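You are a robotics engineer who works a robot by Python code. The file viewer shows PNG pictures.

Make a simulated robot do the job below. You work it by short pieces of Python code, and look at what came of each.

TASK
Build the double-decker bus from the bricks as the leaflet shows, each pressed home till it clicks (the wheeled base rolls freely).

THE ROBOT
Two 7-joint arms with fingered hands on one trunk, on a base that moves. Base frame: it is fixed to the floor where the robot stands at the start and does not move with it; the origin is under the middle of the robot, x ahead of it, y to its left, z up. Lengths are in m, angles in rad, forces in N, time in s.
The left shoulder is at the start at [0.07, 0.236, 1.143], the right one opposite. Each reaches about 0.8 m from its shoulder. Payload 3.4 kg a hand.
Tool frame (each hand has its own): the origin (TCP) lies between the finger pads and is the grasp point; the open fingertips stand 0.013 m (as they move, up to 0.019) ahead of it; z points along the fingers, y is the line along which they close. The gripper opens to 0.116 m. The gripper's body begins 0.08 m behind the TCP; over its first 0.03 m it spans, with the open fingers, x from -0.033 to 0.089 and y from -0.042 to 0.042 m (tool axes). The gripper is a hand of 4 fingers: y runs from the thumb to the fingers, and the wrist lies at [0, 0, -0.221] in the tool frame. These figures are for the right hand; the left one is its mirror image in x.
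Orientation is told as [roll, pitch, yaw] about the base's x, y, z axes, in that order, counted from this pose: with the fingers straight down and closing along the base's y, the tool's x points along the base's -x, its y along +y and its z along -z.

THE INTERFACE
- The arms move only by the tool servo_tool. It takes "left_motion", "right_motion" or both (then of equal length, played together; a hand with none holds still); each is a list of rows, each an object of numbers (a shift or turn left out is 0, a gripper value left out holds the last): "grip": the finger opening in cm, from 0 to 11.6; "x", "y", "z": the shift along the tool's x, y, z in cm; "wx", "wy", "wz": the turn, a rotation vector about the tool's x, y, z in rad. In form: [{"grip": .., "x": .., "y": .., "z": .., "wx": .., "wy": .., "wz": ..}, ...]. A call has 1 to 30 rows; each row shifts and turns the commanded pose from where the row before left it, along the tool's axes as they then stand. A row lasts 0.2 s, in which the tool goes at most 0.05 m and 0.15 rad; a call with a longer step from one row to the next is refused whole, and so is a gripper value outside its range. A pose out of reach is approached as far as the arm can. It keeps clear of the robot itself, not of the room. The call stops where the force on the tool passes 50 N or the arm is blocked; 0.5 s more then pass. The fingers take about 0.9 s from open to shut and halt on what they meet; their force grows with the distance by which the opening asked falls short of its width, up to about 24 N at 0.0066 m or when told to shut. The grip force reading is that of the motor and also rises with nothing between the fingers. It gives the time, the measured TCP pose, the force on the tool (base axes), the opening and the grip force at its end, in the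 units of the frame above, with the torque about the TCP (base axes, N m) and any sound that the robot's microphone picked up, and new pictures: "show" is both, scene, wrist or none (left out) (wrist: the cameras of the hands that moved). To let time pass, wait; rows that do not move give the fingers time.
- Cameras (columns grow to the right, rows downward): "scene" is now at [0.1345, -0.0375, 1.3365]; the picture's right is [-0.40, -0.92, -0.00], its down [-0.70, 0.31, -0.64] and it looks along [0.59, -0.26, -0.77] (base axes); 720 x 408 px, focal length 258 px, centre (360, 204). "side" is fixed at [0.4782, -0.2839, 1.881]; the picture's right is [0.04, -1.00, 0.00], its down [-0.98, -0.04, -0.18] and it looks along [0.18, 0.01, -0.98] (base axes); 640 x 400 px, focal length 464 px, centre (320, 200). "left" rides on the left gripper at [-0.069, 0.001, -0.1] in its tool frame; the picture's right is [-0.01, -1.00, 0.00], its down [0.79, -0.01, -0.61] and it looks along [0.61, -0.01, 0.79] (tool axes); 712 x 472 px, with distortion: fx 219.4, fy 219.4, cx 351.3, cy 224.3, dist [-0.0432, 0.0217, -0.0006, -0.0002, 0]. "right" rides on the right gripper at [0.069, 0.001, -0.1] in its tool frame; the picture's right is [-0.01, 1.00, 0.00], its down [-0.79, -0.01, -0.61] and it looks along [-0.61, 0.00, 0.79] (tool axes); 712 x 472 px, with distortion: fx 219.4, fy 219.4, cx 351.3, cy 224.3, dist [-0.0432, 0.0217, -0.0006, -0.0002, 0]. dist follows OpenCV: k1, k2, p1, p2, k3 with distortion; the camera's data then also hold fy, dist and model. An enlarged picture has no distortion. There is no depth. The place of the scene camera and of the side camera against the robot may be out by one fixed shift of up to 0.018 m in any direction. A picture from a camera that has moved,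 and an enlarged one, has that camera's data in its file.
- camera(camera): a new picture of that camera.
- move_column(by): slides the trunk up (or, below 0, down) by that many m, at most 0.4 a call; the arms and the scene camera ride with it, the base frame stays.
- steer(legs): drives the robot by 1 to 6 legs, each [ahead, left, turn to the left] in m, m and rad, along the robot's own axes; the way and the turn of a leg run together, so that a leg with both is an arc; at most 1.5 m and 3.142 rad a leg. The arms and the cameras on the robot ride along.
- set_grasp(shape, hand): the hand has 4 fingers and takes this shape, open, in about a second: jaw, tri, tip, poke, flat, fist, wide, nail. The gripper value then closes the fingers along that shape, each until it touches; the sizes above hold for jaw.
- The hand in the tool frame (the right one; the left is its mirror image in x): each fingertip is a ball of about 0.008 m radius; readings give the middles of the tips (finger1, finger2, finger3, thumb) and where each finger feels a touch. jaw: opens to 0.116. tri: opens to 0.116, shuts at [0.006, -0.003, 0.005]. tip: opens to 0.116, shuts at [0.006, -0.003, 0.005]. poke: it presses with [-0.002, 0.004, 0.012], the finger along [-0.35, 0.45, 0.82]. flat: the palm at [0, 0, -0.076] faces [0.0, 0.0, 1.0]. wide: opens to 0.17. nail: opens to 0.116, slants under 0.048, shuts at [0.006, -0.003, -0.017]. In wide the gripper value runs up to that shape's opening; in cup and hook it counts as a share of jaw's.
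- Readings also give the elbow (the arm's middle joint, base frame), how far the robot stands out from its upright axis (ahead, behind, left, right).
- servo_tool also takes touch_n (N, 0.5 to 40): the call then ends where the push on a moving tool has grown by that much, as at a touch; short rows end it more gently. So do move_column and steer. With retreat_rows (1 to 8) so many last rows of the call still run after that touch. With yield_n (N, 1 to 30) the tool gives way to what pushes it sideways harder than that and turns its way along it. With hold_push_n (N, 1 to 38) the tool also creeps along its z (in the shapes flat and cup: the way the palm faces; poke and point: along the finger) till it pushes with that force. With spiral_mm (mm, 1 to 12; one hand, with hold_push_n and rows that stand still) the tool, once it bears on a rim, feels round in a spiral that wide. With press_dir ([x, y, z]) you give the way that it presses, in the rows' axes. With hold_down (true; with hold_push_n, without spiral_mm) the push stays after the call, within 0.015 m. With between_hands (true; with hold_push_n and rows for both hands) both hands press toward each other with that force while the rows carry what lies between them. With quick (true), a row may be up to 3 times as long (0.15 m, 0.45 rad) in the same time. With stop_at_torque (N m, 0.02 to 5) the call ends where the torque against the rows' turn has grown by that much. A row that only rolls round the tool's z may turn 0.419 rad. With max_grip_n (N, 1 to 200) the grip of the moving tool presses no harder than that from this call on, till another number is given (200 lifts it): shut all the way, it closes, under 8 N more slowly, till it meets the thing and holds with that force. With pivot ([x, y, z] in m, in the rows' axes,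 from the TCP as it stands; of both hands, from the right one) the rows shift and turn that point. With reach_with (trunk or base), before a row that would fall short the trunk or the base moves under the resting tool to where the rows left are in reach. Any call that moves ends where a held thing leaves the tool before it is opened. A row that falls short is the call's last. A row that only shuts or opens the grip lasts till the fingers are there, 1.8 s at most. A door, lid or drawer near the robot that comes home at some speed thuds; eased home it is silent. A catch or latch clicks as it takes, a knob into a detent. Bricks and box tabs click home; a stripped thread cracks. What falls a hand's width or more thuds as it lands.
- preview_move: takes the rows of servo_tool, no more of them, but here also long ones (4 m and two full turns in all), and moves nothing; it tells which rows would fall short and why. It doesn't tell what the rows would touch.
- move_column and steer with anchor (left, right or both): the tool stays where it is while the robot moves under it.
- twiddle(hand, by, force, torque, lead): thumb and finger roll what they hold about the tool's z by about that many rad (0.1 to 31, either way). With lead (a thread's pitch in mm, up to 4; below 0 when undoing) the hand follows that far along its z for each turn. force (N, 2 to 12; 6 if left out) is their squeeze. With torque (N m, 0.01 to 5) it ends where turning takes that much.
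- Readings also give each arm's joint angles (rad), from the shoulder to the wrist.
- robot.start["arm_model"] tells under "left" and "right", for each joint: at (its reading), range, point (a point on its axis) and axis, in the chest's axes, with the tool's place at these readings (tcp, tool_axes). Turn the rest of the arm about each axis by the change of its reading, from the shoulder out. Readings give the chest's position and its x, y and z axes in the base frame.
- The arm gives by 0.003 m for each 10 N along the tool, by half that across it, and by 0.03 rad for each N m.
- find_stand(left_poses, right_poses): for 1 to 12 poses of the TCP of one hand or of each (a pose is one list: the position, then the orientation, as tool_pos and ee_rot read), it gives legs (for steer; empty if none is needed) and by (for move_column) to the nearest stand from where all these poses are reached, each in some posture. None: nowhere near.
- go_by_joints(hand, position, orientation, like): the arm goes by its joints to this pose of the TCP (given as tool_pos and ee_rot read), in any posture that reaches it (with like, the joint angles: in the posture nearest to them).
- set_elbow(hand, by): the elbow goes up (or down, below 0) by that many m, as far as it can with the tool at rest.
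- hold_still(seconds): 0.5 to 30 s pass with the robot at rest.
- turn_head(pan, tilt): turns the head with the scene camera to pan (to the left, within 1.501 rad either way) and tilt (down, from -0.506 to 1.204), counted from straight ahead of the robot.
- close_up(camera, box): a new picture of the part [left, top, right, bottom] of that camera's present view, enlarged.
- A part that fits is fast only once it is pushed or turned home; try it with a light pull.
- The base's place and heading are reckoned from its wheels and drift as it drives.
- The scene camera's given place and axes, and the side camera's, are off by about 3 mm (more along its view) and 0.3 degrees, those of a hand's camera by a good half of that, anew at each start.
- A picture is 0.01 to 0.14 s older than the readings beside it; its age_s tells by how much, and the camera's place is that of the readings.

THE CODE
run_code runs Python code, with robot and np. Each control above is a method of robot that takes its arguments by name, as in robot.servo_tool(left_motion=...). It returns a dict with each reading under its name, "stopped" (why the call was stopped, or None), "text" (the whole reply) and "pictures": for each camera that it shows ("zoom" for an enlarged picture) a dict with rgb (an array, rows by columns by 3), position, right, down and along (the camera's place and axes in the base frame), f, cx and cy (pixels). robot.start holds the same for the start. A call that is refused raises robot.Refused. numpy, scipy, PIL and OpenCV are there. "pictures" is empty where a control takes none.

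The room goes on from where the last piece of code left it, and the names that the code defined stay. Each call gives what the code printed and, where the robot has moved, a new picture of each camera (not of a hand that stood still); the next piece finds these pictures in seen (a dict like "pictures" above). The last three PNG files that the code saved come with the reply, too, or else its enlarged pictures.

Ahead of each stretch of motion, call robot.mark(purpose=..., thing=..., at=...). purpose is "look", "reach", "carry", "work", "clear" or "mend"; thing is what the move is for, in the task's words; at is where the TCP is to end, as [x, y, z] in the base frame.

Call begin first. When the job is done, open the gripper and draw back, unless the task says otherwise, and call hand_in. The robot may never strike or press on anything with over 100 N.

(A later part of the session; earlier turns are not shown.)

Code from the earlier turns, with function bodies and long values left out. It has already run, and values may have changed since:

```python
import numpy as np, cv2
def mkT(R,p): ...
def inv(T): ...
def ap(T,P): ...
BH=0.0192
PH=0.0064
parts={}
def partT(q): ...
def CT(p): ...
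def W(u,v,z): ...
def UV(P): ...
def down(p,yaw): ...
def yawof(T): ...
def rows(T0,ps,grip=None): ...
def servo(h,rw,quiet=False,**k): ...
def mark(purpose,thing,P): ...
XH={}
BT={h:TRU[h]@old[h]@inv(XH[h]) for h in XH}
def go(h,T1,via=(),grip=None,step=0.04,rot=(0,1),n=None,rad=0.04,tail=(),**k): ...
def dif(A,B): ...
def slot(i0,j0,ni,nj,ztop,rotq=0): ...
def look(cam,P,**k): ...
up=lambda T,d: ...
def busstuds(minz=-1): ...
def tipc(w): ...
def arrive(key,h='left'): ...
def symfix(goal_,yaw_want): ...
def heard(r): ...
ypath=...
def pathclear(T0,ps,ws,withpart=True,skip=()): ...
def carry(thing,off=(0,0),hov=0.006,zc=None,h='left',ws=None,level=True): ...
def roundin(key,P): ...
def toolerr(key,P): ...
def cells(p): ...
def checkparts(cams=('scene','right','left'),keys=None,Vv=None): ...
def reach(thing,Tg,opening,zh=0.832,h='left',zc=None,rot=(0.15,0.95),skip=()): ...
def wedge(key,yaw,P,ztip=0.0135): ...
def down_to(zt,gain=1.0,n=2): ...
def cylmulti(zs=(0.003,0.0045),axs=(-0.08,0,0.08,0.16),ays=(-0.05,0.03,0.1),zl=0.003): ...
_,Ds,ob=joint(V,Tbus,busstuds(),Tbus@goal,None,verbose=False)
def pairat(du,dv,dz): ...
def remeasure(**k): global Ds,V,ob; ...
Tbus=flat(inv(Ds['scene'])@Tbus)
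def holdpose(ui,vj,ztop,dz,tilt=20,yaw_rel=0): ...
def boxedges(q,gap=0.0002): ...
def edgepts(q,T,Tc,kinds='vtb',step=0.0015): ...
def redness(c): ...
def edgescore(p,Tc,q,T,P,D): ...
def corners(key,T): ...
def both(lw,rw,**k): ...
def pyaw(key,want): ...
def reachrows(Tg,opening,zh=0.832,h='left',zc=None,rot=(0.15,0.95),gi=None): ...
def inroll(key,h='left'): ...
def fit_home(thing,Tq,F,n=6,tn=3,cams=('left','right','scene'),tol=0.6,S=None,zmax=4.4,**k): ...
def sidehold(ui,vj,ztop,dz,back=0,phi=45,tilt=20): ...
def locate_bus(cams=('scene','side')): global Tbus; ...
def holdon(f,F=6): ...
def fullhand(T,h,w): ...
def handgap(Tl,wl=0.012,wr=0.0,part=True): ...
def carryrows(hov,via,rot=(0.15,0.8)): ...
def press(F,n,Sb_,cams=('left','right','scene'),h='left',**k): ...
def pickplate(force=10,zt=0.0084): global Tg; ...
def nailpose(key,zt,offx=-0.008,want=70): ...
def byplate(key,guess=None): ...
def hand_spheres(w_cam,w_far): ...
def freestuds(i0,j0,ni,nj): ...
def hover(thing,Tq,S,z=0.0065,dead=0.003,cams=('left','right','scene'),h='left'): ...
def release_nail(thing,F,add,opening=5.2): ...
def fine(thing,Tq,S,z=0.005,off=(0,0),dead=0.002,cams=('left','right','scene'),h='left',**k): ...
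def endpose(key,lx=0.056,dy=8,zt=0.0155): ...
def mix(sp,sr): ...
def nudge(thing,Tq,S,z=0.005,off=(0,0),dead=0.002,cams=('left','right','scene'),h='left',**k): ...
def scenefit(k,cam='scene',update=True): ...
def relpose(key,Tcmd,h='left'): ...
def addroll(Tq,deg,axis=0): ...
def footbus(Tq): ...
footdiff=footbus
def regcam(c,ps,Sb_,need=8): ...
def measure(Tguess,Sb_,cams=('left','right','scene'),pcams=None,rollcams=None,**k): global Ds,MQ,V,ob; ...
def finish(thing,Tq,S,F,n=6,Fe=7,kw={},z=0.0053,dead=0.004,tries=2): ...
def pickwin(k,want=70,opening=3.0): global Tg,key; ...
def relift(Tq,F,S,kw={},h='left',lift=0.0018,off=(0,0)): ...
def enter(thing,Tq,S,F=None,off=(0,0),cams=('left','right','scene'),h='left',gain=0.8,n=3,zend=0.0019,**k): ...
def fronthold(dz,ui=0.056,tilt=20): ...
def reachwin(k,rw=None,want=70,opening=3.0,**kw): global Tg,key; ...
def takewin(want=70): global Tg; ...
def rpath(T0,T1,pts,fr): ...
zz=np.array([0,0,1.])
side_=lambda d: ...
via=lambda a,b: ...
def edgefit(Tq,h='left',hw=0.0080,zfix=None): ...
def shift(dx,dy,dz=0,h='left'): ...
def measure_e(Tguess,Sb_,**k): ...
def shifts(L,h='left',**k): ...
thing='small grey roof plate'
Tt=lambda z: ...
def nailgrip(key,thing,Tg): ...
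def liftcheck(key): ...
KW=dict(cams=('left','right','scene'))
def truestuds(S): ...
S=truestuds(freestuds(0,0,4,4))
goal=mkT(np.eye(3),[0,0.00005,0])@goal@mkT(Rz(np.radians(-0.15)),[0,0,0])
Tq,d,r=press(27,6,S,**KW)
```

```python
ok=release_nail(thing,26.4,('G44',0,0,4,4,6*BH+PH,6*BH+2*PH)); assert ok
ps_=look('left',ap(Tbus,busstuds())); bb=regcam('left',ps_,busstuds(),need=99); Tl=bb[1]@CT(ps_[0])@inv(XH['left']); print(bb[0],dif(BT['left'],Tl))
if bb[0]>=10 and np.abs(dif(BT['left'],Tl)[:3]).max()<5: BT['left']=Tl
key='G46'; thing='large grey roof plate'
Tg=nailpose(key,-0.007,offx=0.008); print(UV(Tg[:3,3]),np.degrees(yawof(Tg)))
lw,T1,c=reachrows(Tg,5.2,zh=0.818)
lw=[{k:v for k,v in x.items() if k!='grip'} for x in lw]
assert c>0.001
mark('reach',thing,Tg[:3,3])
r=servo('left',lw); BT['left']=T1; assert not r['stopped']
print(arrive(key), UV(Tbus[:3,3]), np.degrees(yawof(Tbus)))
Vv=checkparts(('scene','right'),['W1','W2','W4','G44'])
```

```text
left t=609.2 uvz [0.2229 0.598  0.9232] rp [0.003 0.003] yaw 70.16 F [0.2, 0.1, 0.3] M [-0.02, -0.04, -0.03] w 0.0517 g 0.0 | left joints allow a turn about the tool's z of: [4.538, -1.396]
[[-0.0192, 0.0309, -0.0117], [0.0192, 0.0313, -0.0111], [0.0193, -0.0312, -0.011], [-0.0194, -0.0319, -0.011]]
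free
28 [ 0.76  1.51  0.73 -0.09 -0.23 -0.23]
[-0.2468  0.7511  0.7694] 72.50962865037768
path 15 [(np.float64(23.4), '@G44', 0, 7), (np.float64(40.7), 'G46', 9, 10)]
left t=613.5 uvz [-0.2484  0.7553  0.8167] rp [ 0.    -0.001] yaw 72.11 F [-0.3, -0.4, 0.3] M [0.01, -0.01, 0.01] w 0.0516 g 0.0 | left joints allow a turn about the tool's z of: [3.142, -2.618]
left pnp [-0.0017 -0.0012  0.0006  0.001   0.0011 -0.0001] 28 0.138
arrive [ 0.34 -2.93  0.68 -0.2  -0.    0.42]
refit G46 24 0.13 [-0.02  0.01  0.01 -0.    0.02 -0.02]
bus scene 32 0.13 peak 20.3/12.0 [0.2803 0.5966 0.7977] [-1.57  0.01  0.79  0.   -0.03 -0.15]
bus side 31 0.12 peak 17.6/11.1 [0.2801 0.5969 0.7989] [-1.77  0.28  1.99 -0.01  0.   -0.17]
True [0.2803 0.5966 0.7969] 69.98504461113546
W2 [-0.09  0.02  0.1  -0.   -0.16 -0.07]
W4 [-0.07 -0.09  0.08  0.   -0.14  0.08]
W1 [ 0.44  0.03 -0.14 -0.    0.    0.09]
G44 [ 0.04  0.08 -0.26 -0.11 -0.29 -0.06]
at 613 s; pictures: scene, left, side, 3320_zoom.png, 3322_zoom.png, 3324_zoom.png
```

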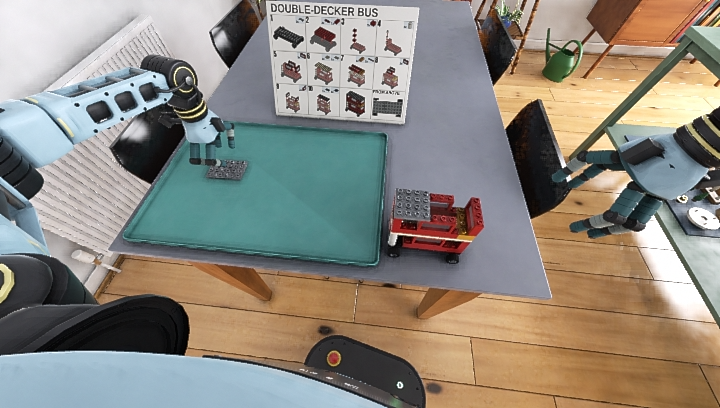

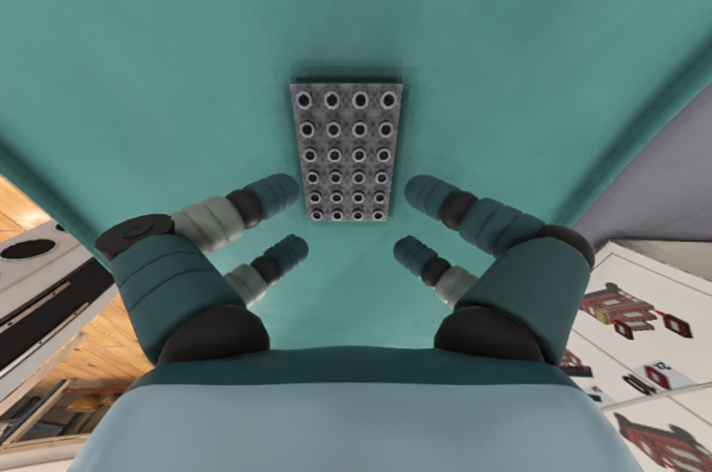

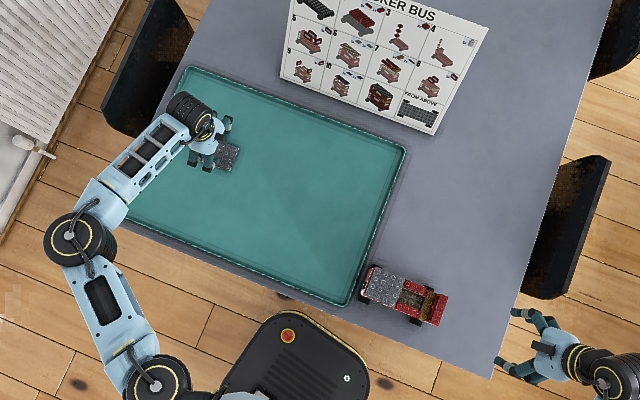

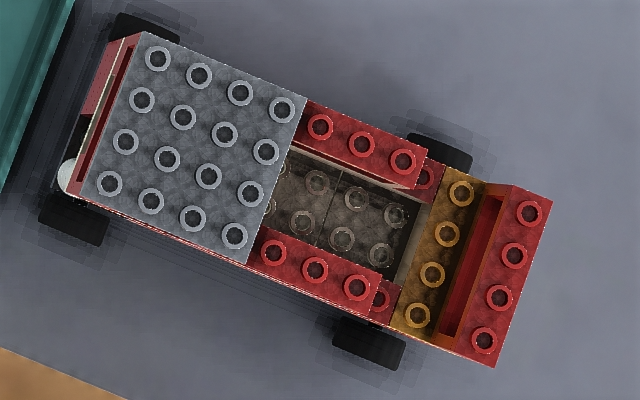

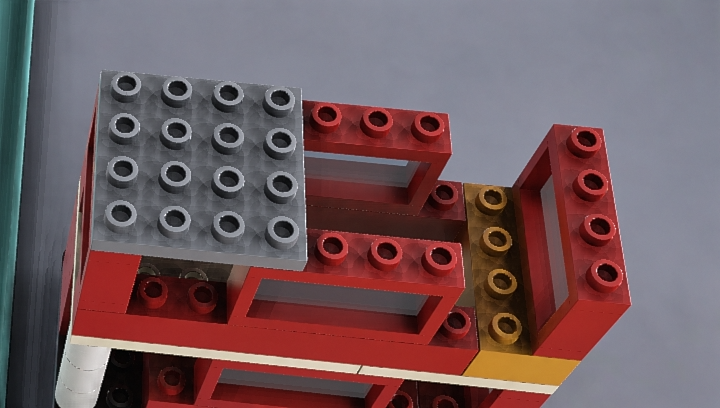

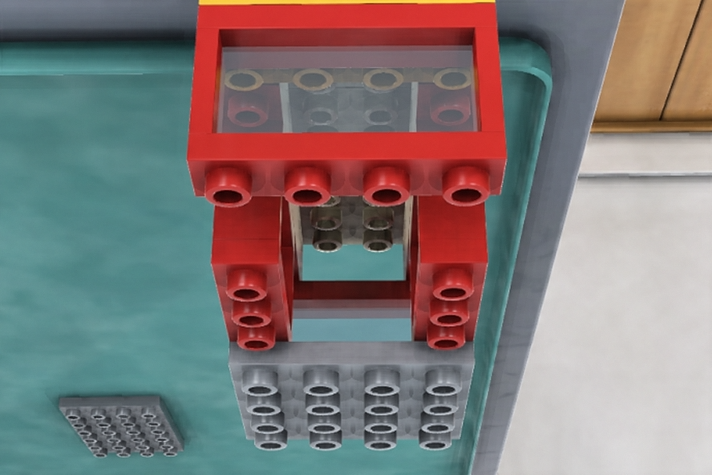

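```python
OFFS={'W2':(-0.09,0.02),'W4':(-0.07,-0.09),'W1':(0.44,0.03),'G44':(0.03,0.06)}
Tg=nailpose(key,-0.007,offx=0.008)
r=go('left',up(Tg,0.006),step=0.016)
byplate(key,partT(parts[key])); e=dif(up(Tg,0.006),BT['left']); print(e)
assert np.abs(e[:3]).max()<3
print(nailgrip(key,thing,Tg))
```

```text
left t=614.8 uvz [-0.2501  0.7525  0.7753] rp [-0.004 -0.001] yaw 72.57 F [-0.3, -0.4, 0.5] M [-0.01, -0.02, 0.01] w 0.0516 g 0.1 | left joints allow a turn about the tool's z of: [3.142, -2.618]
inhand 24 0.14 [ 0.09 -0.34 -0.33 -0.11 -0.16 -0.18]
plate in tool [-7.9135  0.3435 -0.6713] [-0.0027 -0.002  -1.    ] err [-0.09 -0.37 -6.31  0.11 -0.16 -0.18]
[-0.09 -0.37 -0.31  0.11 -0.16 -0.18]
left t=616.2 uvz [-0.2478  0.7523  0.7702] rp [-0.004 -0.001] yaw 72.57 F [-0.7, 0.1, 6.2] M [0.02, 0.08, 0.03] w 0.0515 g 0.0 | left_touch: [[-0.0166, 0.0296, -0.005], [0.0171, 0.0278, -0.006], [0.0167, -0.0272, -0.0053], [-0.0163, -0.0274, -0.0049]] ; left joints allow a turn about the tool's z of: [3.142, -2.618]
inhand 23 0.15 [-1.26 -0.44 -1.15 -0.13 -0.19 -0.12]
plate in tool [-9.2579  0.4436 -6.3542] [-0.0034 -0.0024 -1.    ] err [ 1.24 -0.48 -0.62  0.13 -0.19 -0.12]
left t=617.5 uvz [-0.2478  0.7522  0.7701] rp [-0.006  0.   ] yaw 72.62 F [-1.7, 0.3, 5.8] M [-0.05, 0.04, 0.01] w 0.0491 g 7.8 | left_touch: [[-0.0176, 0.0287, -0.0042], [0.0157, 0.0285, -0.0049], [0.0165, -0.028, -0.004], [-0.017, -0.0273, -0.004]] ; left joints allow a turn about the tool's z of: [3.142, -2.618]
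[[-0.0191, 0.0293, -0.0133], [0.0193, 0.0289, -0.0135], [0.0193, -0.0288, -0.013], [-0.0197, -0.0283, -0.0132]]
inhand 18 0.14 [ 0.04  0.47  0.07 -0.19  0.12 -0.24]
plate in tool [-9.215  -0.022  -6.4242] [-0.0013 -0.0057 -1.    ] err [ 1.21 -0.07 -0.56  0.33 -0.08 -0.36]
True
at 618 s; pictures: scene, left, side, 3333_zoom.png, 3336_zoom.png, 3337_zoom.png
```

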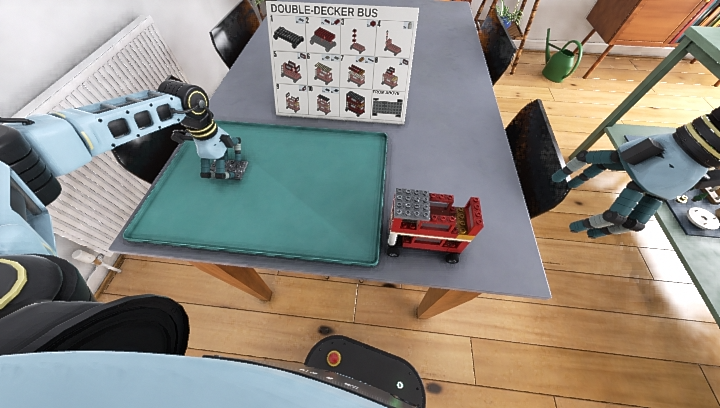

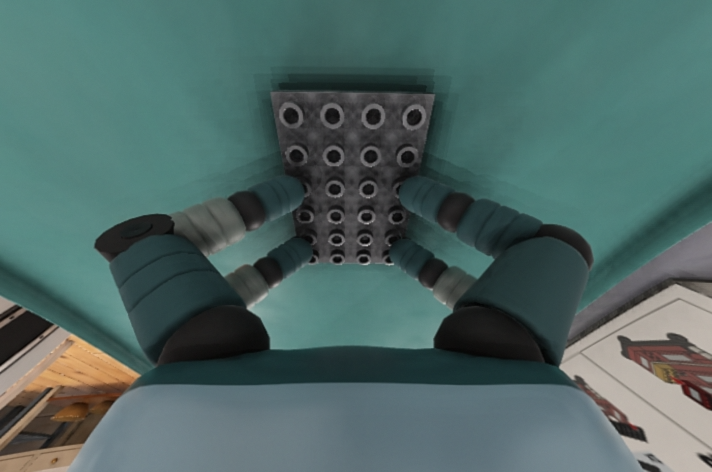

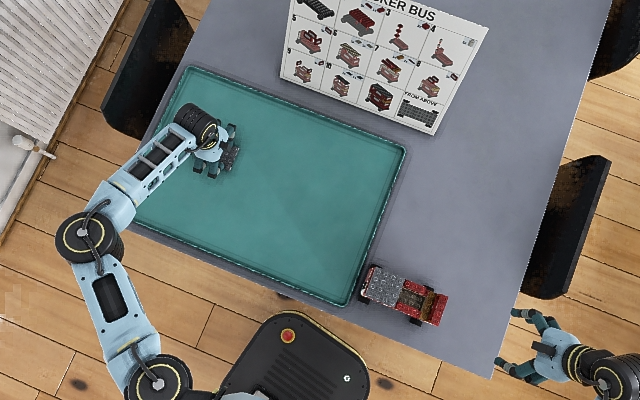

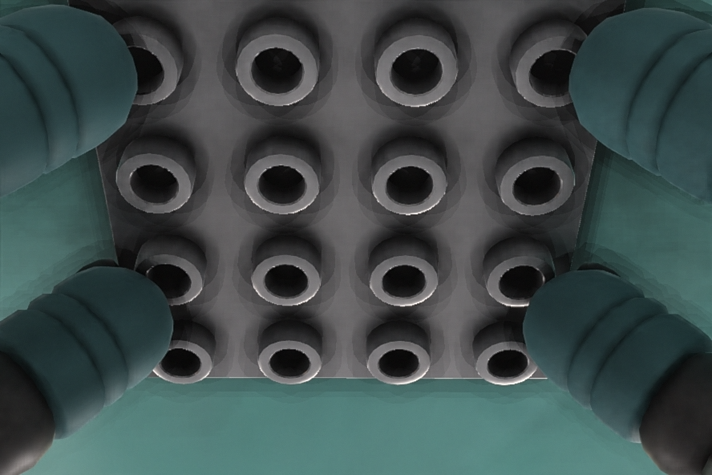

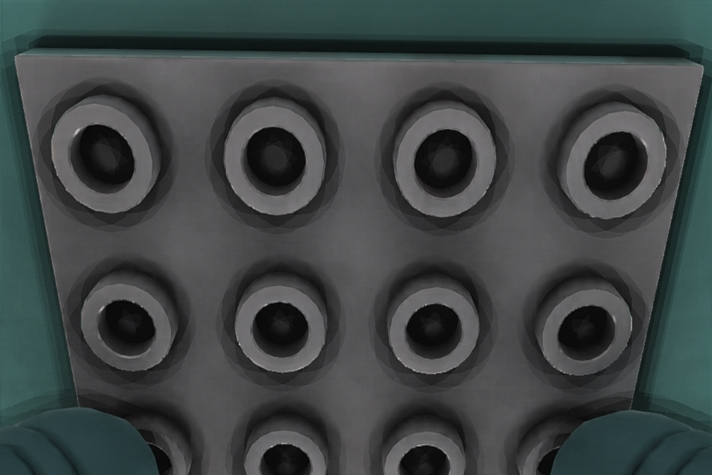

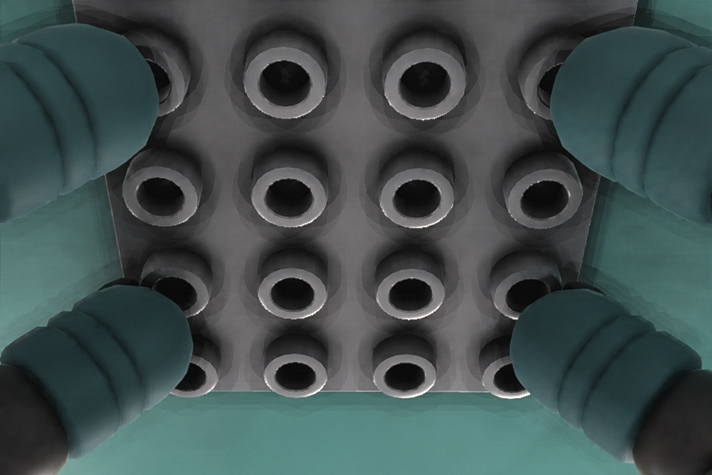

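```python
mark('carry',thing,(Tbus@slot(4,0,6,4,6*BH+2*PH))[:3,3])
assert liftcheck(key)
goal=mkT(np.eye(3),[0.00018,0,0])@symfix(slot(4,0,6,4,6*BH+2*PH),np.radians(70))
Tp_=carry(thing,(0.002,0),hov=0.010,level=False)
S=truestuds(freestuds(4,0,6,4))
Tq=measure(Tp_,S,**KW); d=footdiff(Tq)
```

```text
left t=618.6 uvz [-0.2487  0.753   0.7887] rp [-0.006  0.001] yaw 72.68 F [-1.0, 0.4, -0.7] M [0.0, 0.01, 0.01] w 0.0491 g 7.6 | left_touch: [[-0.0166, 0.0295, -0.0038], [0.0163, 0.0291, -0.0041], [0.0163, -0.0275, -0.0046], [-0.0167, -0.0289, -0.0045]] ; left joints allow a turn about the tool's z of: [3.142, -2.618]
inhand 18 0.14 [-0.01  0.05 -0.12  0.04  0.19  0.02]
[-9.2225 -0.0689 -6.3072] [-0.01  0.05 -0.12  0.04  0.19  0.02]
tilt [ 0.29  0.12 -0.  ]
path clearance (np.float64(0.008388229849020535), '@G44', 17, 18)
left t=623.5 uvz [0.316  0.5932 0.9355] rp [-0.004  0.01 ] yaw 70.04 F [-0.3, -0.3, -0.4] M [0.0, 0.03, 0.0] w 0.0491 g 7.6 | left_touch: [[-0.0154, 0.0278, -0.0033], [0.0158, 0.0277, -0.0037], [0.0158, -0.0288, -0.0039], [-0.0151, -0.0292, -0.0039]] ; left joints allow a turn about the tool's z of: [4.538, -1.396]
{'left': (8, (3, 6)), 'right': (4, (0, 0)), 'scene': (16, (0, 0))}
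 left/b n=4 e=0.58 left/p n=21 e=0.26 right/b n=3 e=0.12 right/p n=13 e=0.17 scene/b n=16 e=0.11 scene/p n=14 e=0.14  sd [0.04 0.06 0.14 0.11 0.1  0.04]
vs in-hand [ 0.27  0.32 -0.49  0.03  0.48 -0.02]
FOOT [-1.87 -4.61 16.48 -0.27 -0.07 -0.29]
at 624 s; pictures: scene, left, side, 3350_zoom.png, 3352_zoom.png, 3354_zoom.png
```

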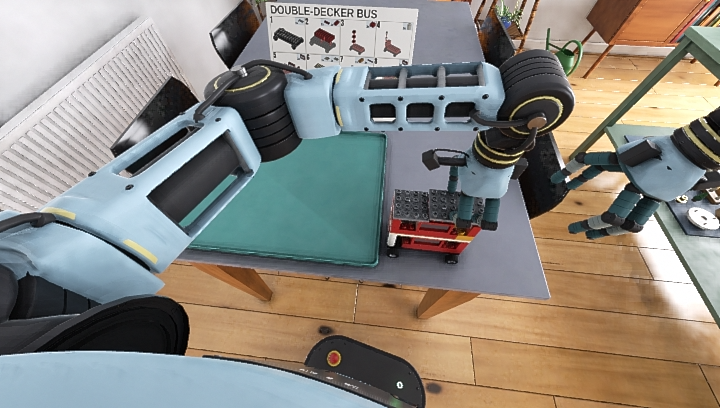

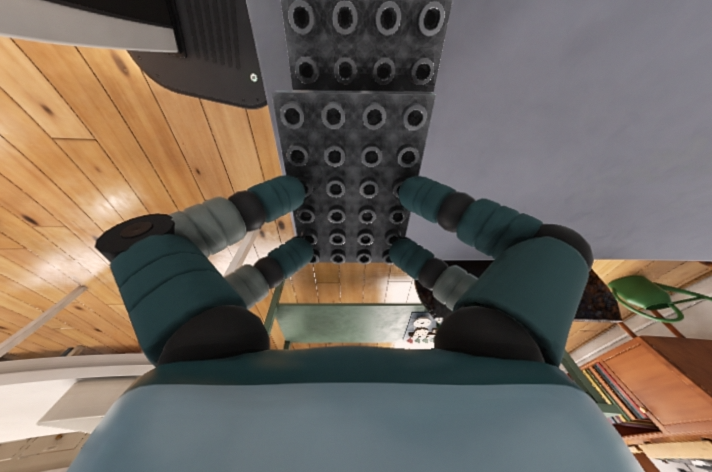

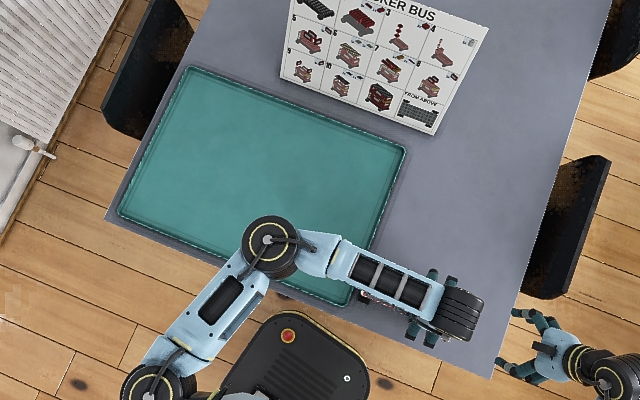

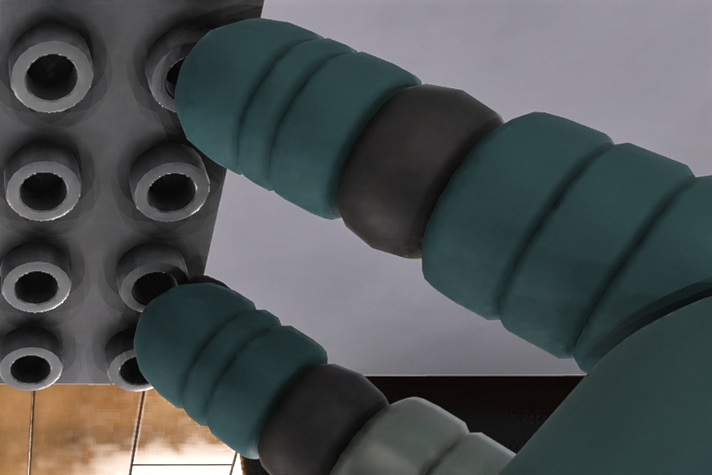

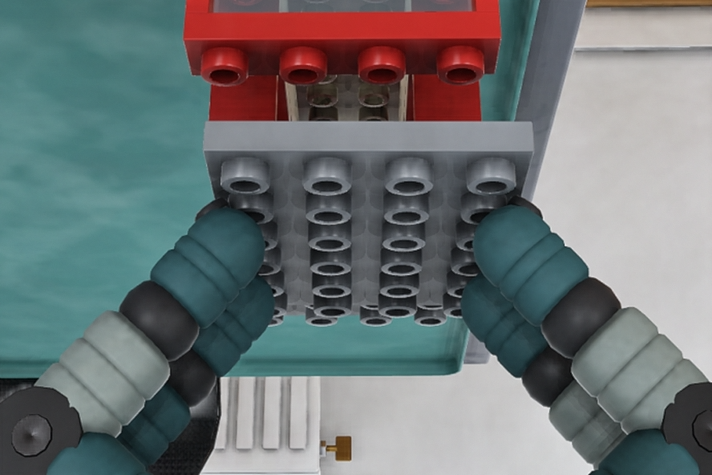

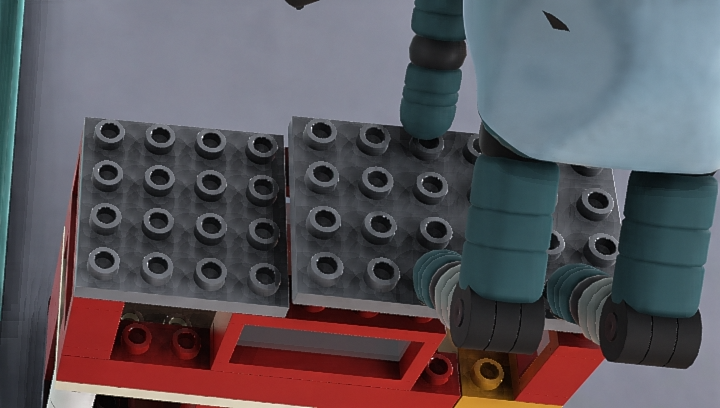

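```python
Tq,d=fine(thing,Tq,S,z=0.0078,off=(0.0006,0),dead=0.002,**KW)
```

```text
[-0.4, 0.9, 0.1] None
{'left': (4, (0, 0)), 'right': (12, (0, 0)), 'scene': (16, (0, 0))}
 left/b n=4 e=0.25 left/p n=21 e=0.24 right/b n=12 e=0.07 right/p n=20 e=0.17 scene/b n=16 e=0.11 scene/p n=13 e=0.14  sd [0.03 0.05 0.11 0.09 0.08 0.04]
vs in-hand [ 0.01 -0.    0.02 -0.05  0.19 -0.01]
FOOT [ 0.56 -0.39  7.71  0.06  0.25  0.  ]
at 625 s; pictures: scene, left, side, 3363_zoom.png, 3365_zoom.png, 3367_zoom.png
```

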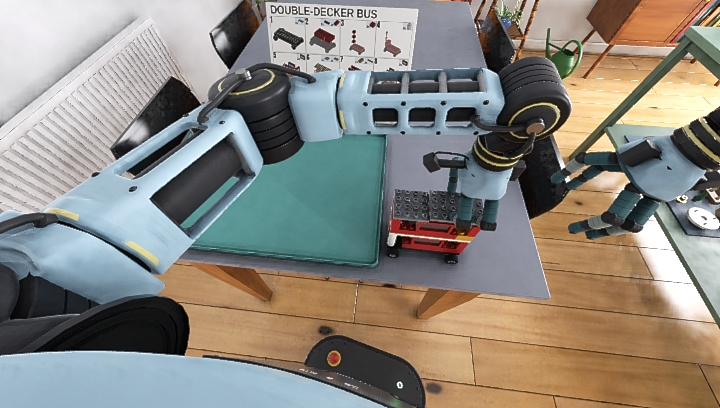

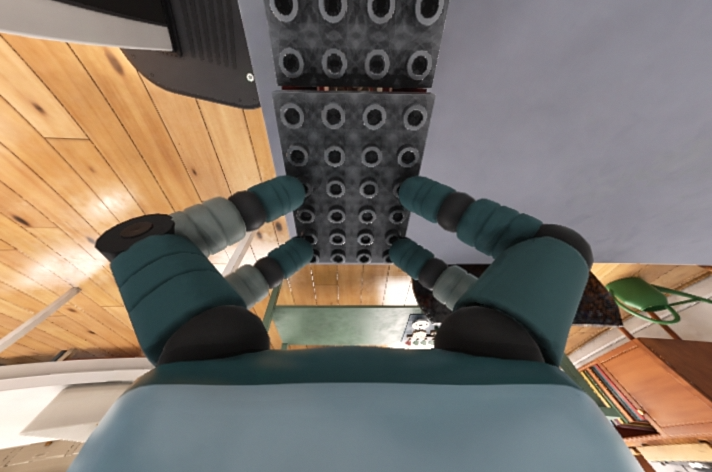

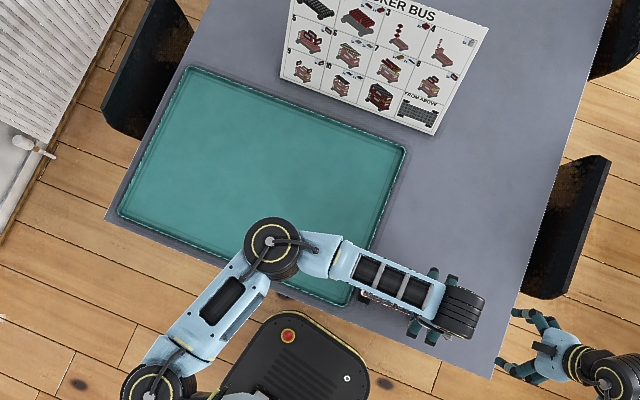

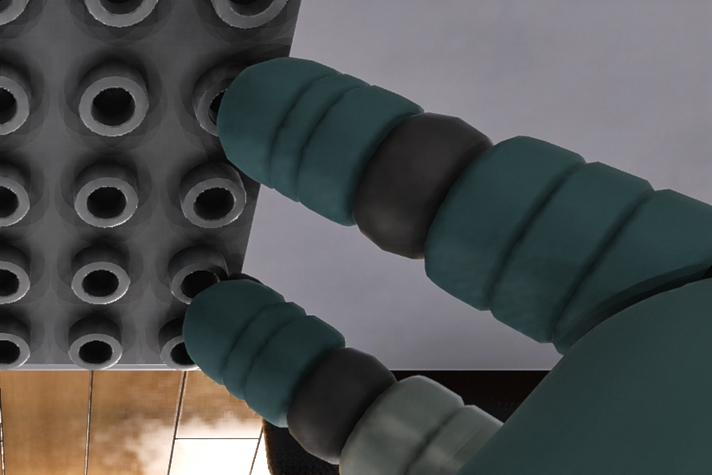

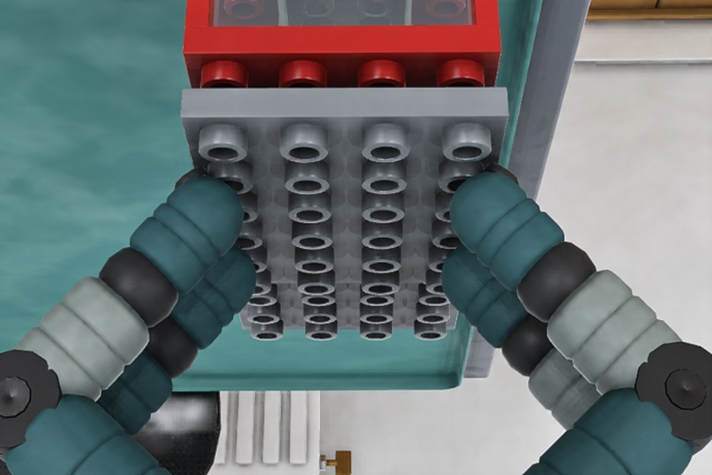

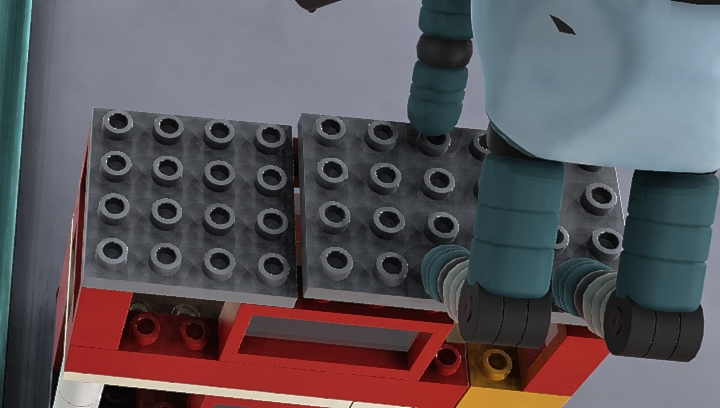

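```python
r=shifts([(-0.25,0.25,-1.5),(-0.25,0.1,-1.2)])
Tq=measure(up(Tbus@goal,0.005),S,**KW); d=footdiff(Tq)
if np.abs(d[:2]).max()<0.55 and 4.3<d[2]<5.9:
    Tq,d,r=enter(thing,Tq,S,gain=0.8,**KW)
```

```text
left t=626.1 uvz [0.3196 0.5981 0.9241] rp [-0.008  0.006] yaw 70.33 F [-0.7, 0.1, -0.5] M [0.0, 0.0, -0.02] w 0.0491 g 7.6 | left_touch: [[-0.016, 0.0276, -0.0037], [0.0171, 0.028, -0.004], [0.0163, -0.0282, -0.0046], [-0.0159, -0.0295, -0.0047]] ; left joints allow a turn about the tool's z of: [4.538, -1.396]
{'left': (8, (3, 3)), 'right': (14, (0, 0)), 'scene': (16, (0, 0))}
 left/b n=6 e=0.29 left/p n=20 e=0.26 right/b n=14 e=0.10 right/p n=16 e=0.14 scene/b n=16 e=0.11 scene/p n=14 e=0.13  sd [0.03 0.05 0.1  0.1  0.08 0.04]
vs in-hand [ 0.02 -0.   -0.12  0.02  0.25  0.02]
FOOT [-0.01 -0.17  5.41  0.07  0.19  0.04]
left t=627.0 uvz [0.3201 0.5988 0.9223] rp [-0.008  0.006] yaw 70.33 F [-0.3, -0.8, 3.0] M [0.02, 0.01, -0.03] w 0.0491 g 8.0 | left_touch: [[-0.0154, 0.0282, -0.0043], [0.0159, 0.0282, -0.0034], [0.0159, -0.0291, -0.0033], [-0.0161, -0.0294, -0.0039]] ; left joints allow a turn about the tool's z of: [4.538, -1.396]
{'left': (8, (0, 0)), 'right': (12, (0, 0)), 'scene': (16, (0, 0))}
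 left/b n=8 e=0.25 left/p n=21 e=0.24 right/b n=12 e=0.11 right/p n=20 e=0.16 scene/b n=16 e=0.10 scene/p n=13 e=0.13  sd [0.03 0.04 0.11 0.09 0.08 0.04]
vs in-hand [ 0.01  0.03  0.   -0.    0.22 -0.  ]
FOOT [-0.16  0.11  3.65  0.01  0.24  0.05]
at 627 s; pictures: scene, left, side, 3388_zoom.png, 3390_zoom.png, 3392_zoom.png
```

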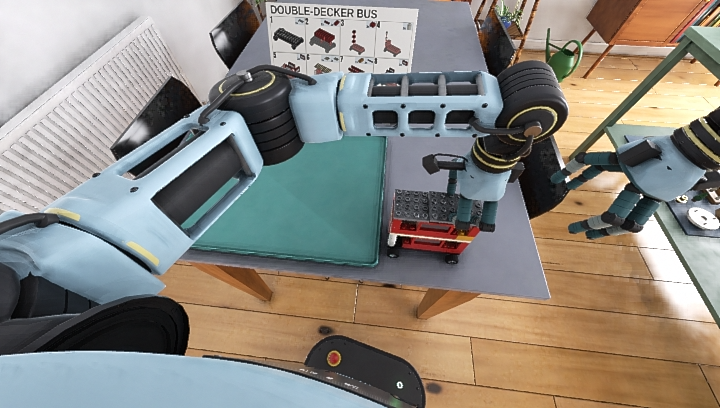

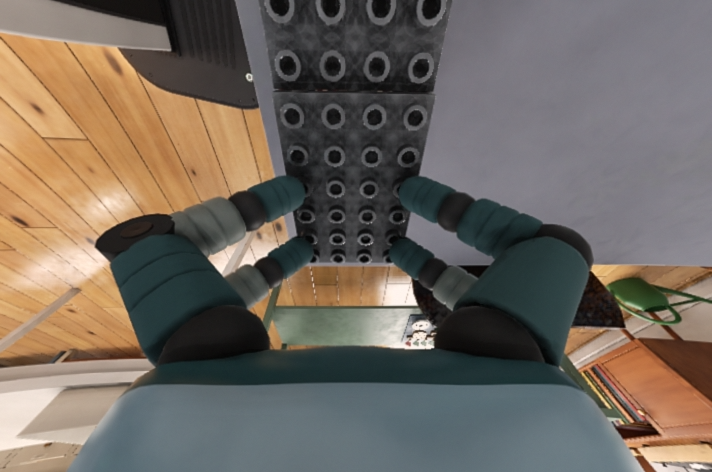

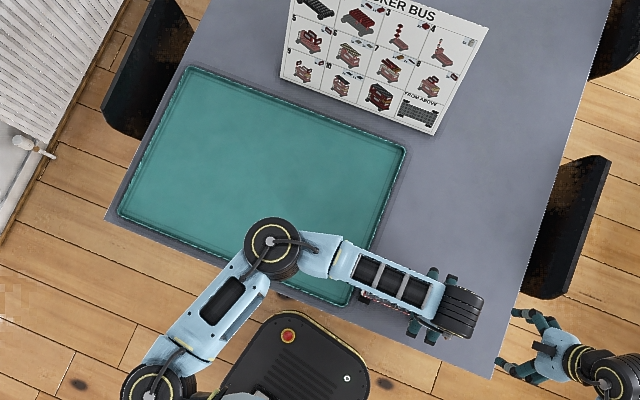

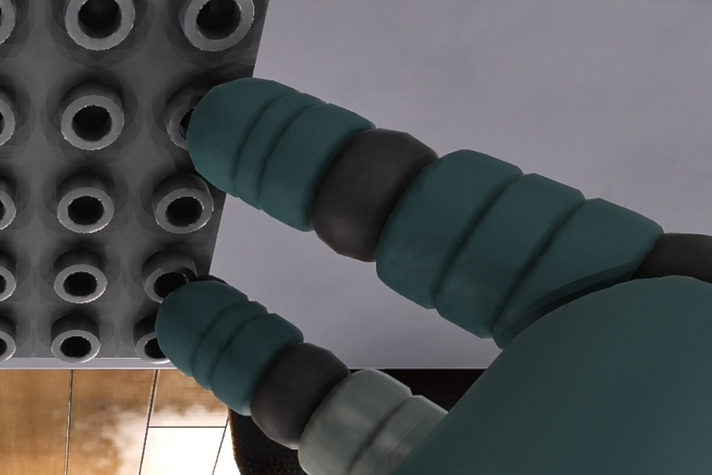

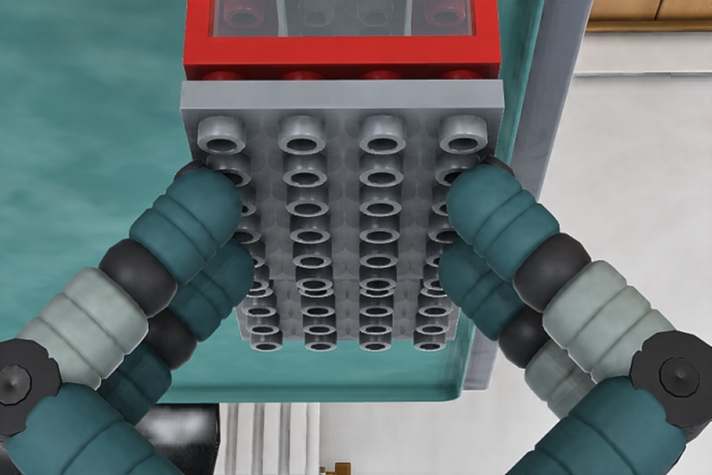

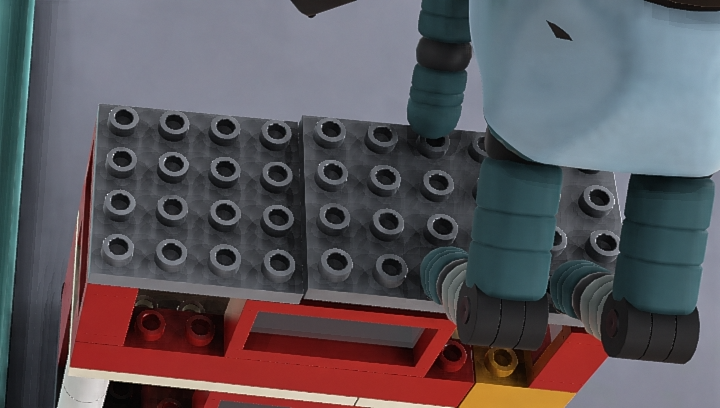

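```python
Tq,d,r=press(38,8,S,**KW); print(heard(r), dif(Tbus,inv(Ds['scene'])@Tbus))
```

```text
left t=628.8 uvz [0.3208 0.5974 0.917 ] rp [-0.016  0.01 ] yaw 70.10 F [1.5, -0.5, 37.8] M [0.13, -0.29, 0.05] w 0.048 g 7.7 | left_touch: [[-0.0168, 0.0266, -0.0049], [0.016, 0.0257, -0.0043], [0.017, -0.029, -0.0053], [-0.0171, -0.029, -0.0047]] ; left joints allow a turn about the tool's z of: [4.538, -1.396] ; heard: click
{'left': (4, (0, 0)), 'right': (16, (0, 0)), 'scene': (16, (0, 0))}
 left/b n=4 e=0.29 left/p n=21 e=0.23 right/b n=16 e=0.07 right/p n=19 e=0.13 scene/b n=16 e=0.07 scene/p n=14 e=0.13  sd [0.02 0.04 0.09 0.09 0.07 0.04]
vs in-hand [-0.    0.62  0.89 -0.71  0.24  0.  ]
FOOT [-0.17  0.1  -0.03 -0.    0.12  0.04]
['heard: click'] [ 1.51  0.23  0.23 -0.03 -0.07 -0.1 ]
at 629 s; pictures: scene, left, side, 3402_zoom.png, 3404_zoom.png, 3406_zoom.png
```

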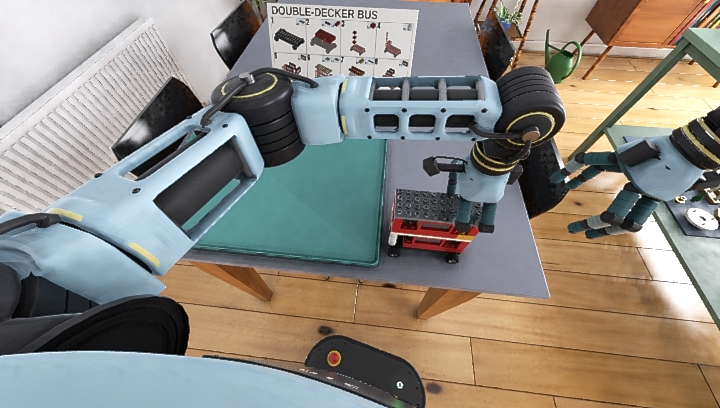

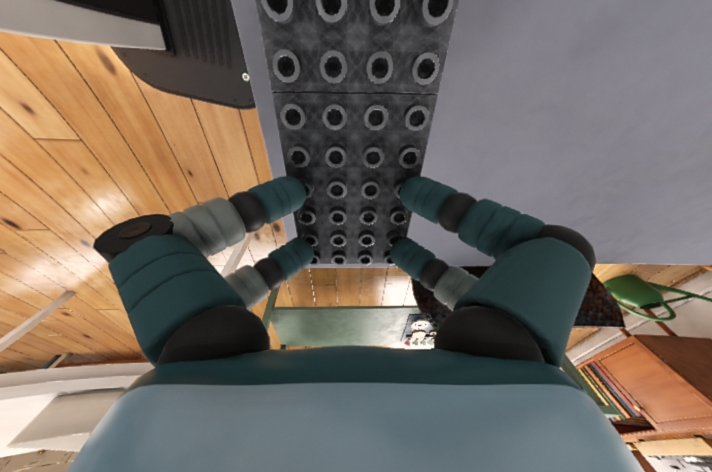

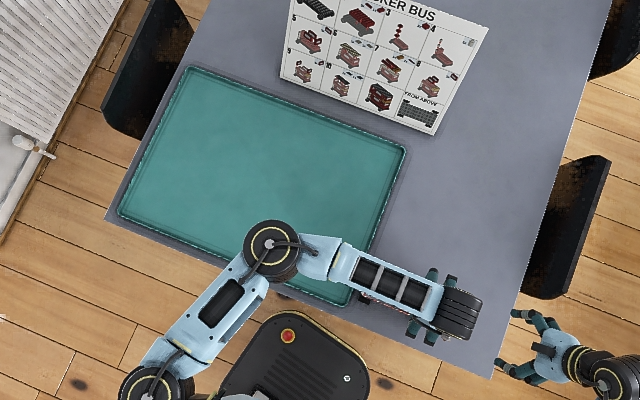

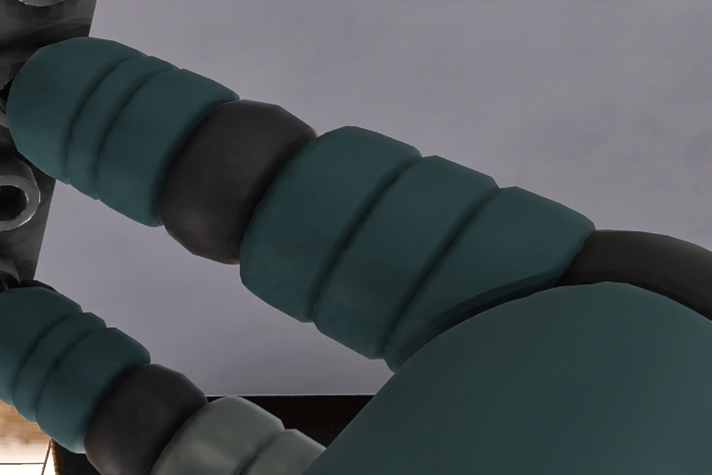

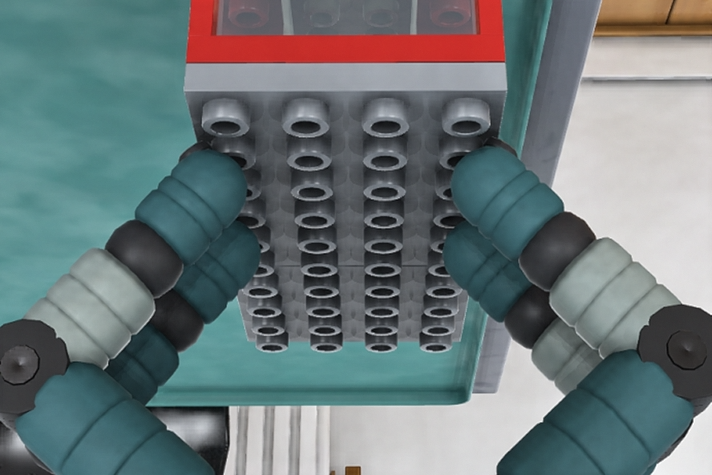

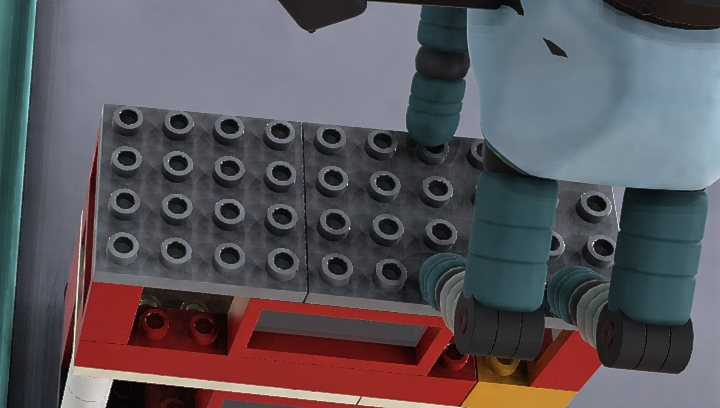

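```python
ok=release_nail(thing,37.8,('G46',4,0,6,4,6*BH+PH,6*BH+2*PH)); assert ok
a=BT['left'][:3,3]; Tend=down(W(0.07,0.66,0.96),np.radians(60))
pl=ypath(BT['left'],Tend,[a+zz*0.05,W(0.18,0.63,0.975)],step=0.04,rot=(0.3,0.95),rad=0.025)
print(len(pl),pathclear(pl[0],pl[1:],(0.052,0.052),withpart=False))
mark('clear','double-decker bus',Tend[:3,3])
r=servo('left',rows(BT['left'],pl,{3:10.0}),max_grip_n=24); BT['left']=Tend
print(locate_bus(),UV(Tbus[:3,3]),np.degrees(yawof(Tbus)))
B=ap(Tbus,[[x,y,z] for x in (-0.085,0.085) for y in (-0.045,0.045) for z in (-0.036,0.135)])
for c in ('scene','left','right'): look(c,B,tiles=False)
```

```text
left t=630.1 uvz [0.3182 0.5982 0.9225] rp [-0.009  0.008] yaw 70.16 F [-0.2, 0.2, 0.9] M [-0.01, 0.0, -0.01] w 0.0519 g 0.0 | left joints allow a turn about the tool's z of: [4.538, -1.396]
[[-0.0191, 0.0306, -0.0107], [0.0192, 0.0309, -0.0115], [0.0191, -0.0319, -0.0105], [-0.019, -0.0322, -0.0103]]
free
9 (1, None)
left t=632.5 uvz [0.0698 0.6615 0.9569] rp [ 0.001 -0.002] yaw 60.02 F [0.4, -0.2, -0.4] M [0.0, -0.02, -0.02] w 0.0999 g 0.0 | left joints allow a turn about the tool's z of: [4.014, -1.92]
bus scene 40 0.05 peak 27.8/25.0 [0.2814 0.5971 0.797 ] [ 1.08  0.45  0.14 -0.01 -0.03 -0.06]
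bus side 40 0.04 peak 22.8/20.4 [0.2813 0.597  0.7969] [ 0.97  0.4   0.03  0.01  0.   -0.07]
True [0.2814 0.5971 0.7969] 69.92937948929868
at 633 s; pictures: scene, left, side, 3416_zoom.png, 3418_zoom.png, 3420_zoom.png
```

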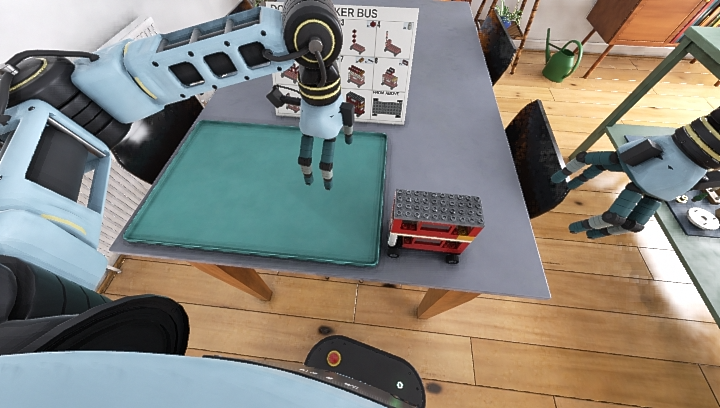

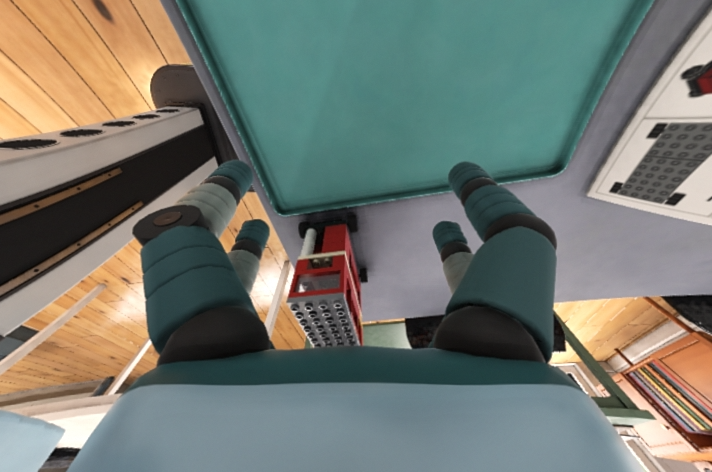

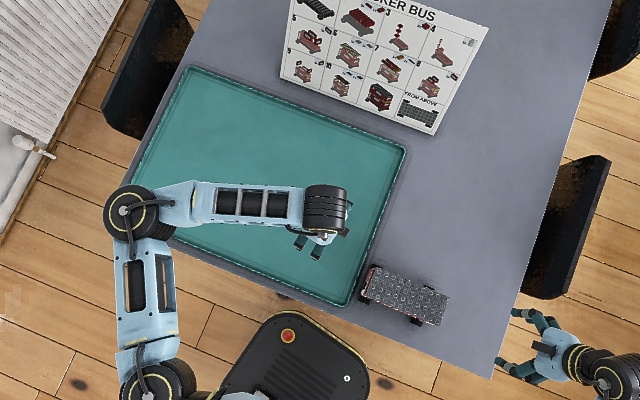

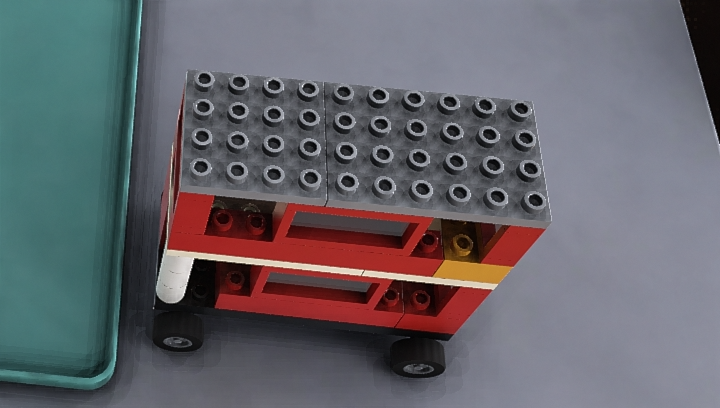

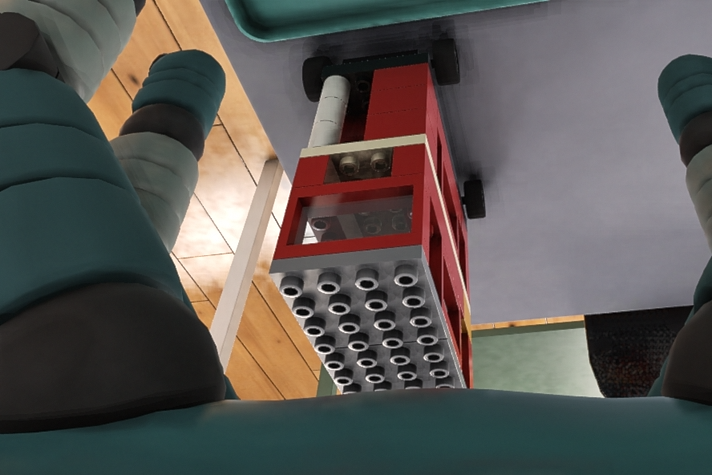

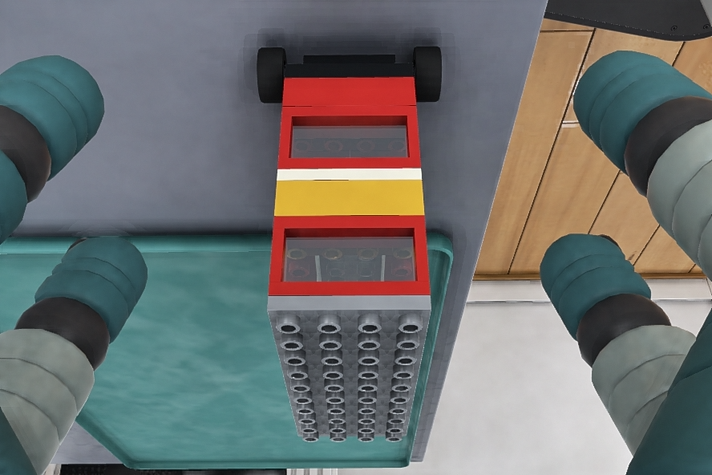

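Request:
hand_in()

```text
Handed in.
```

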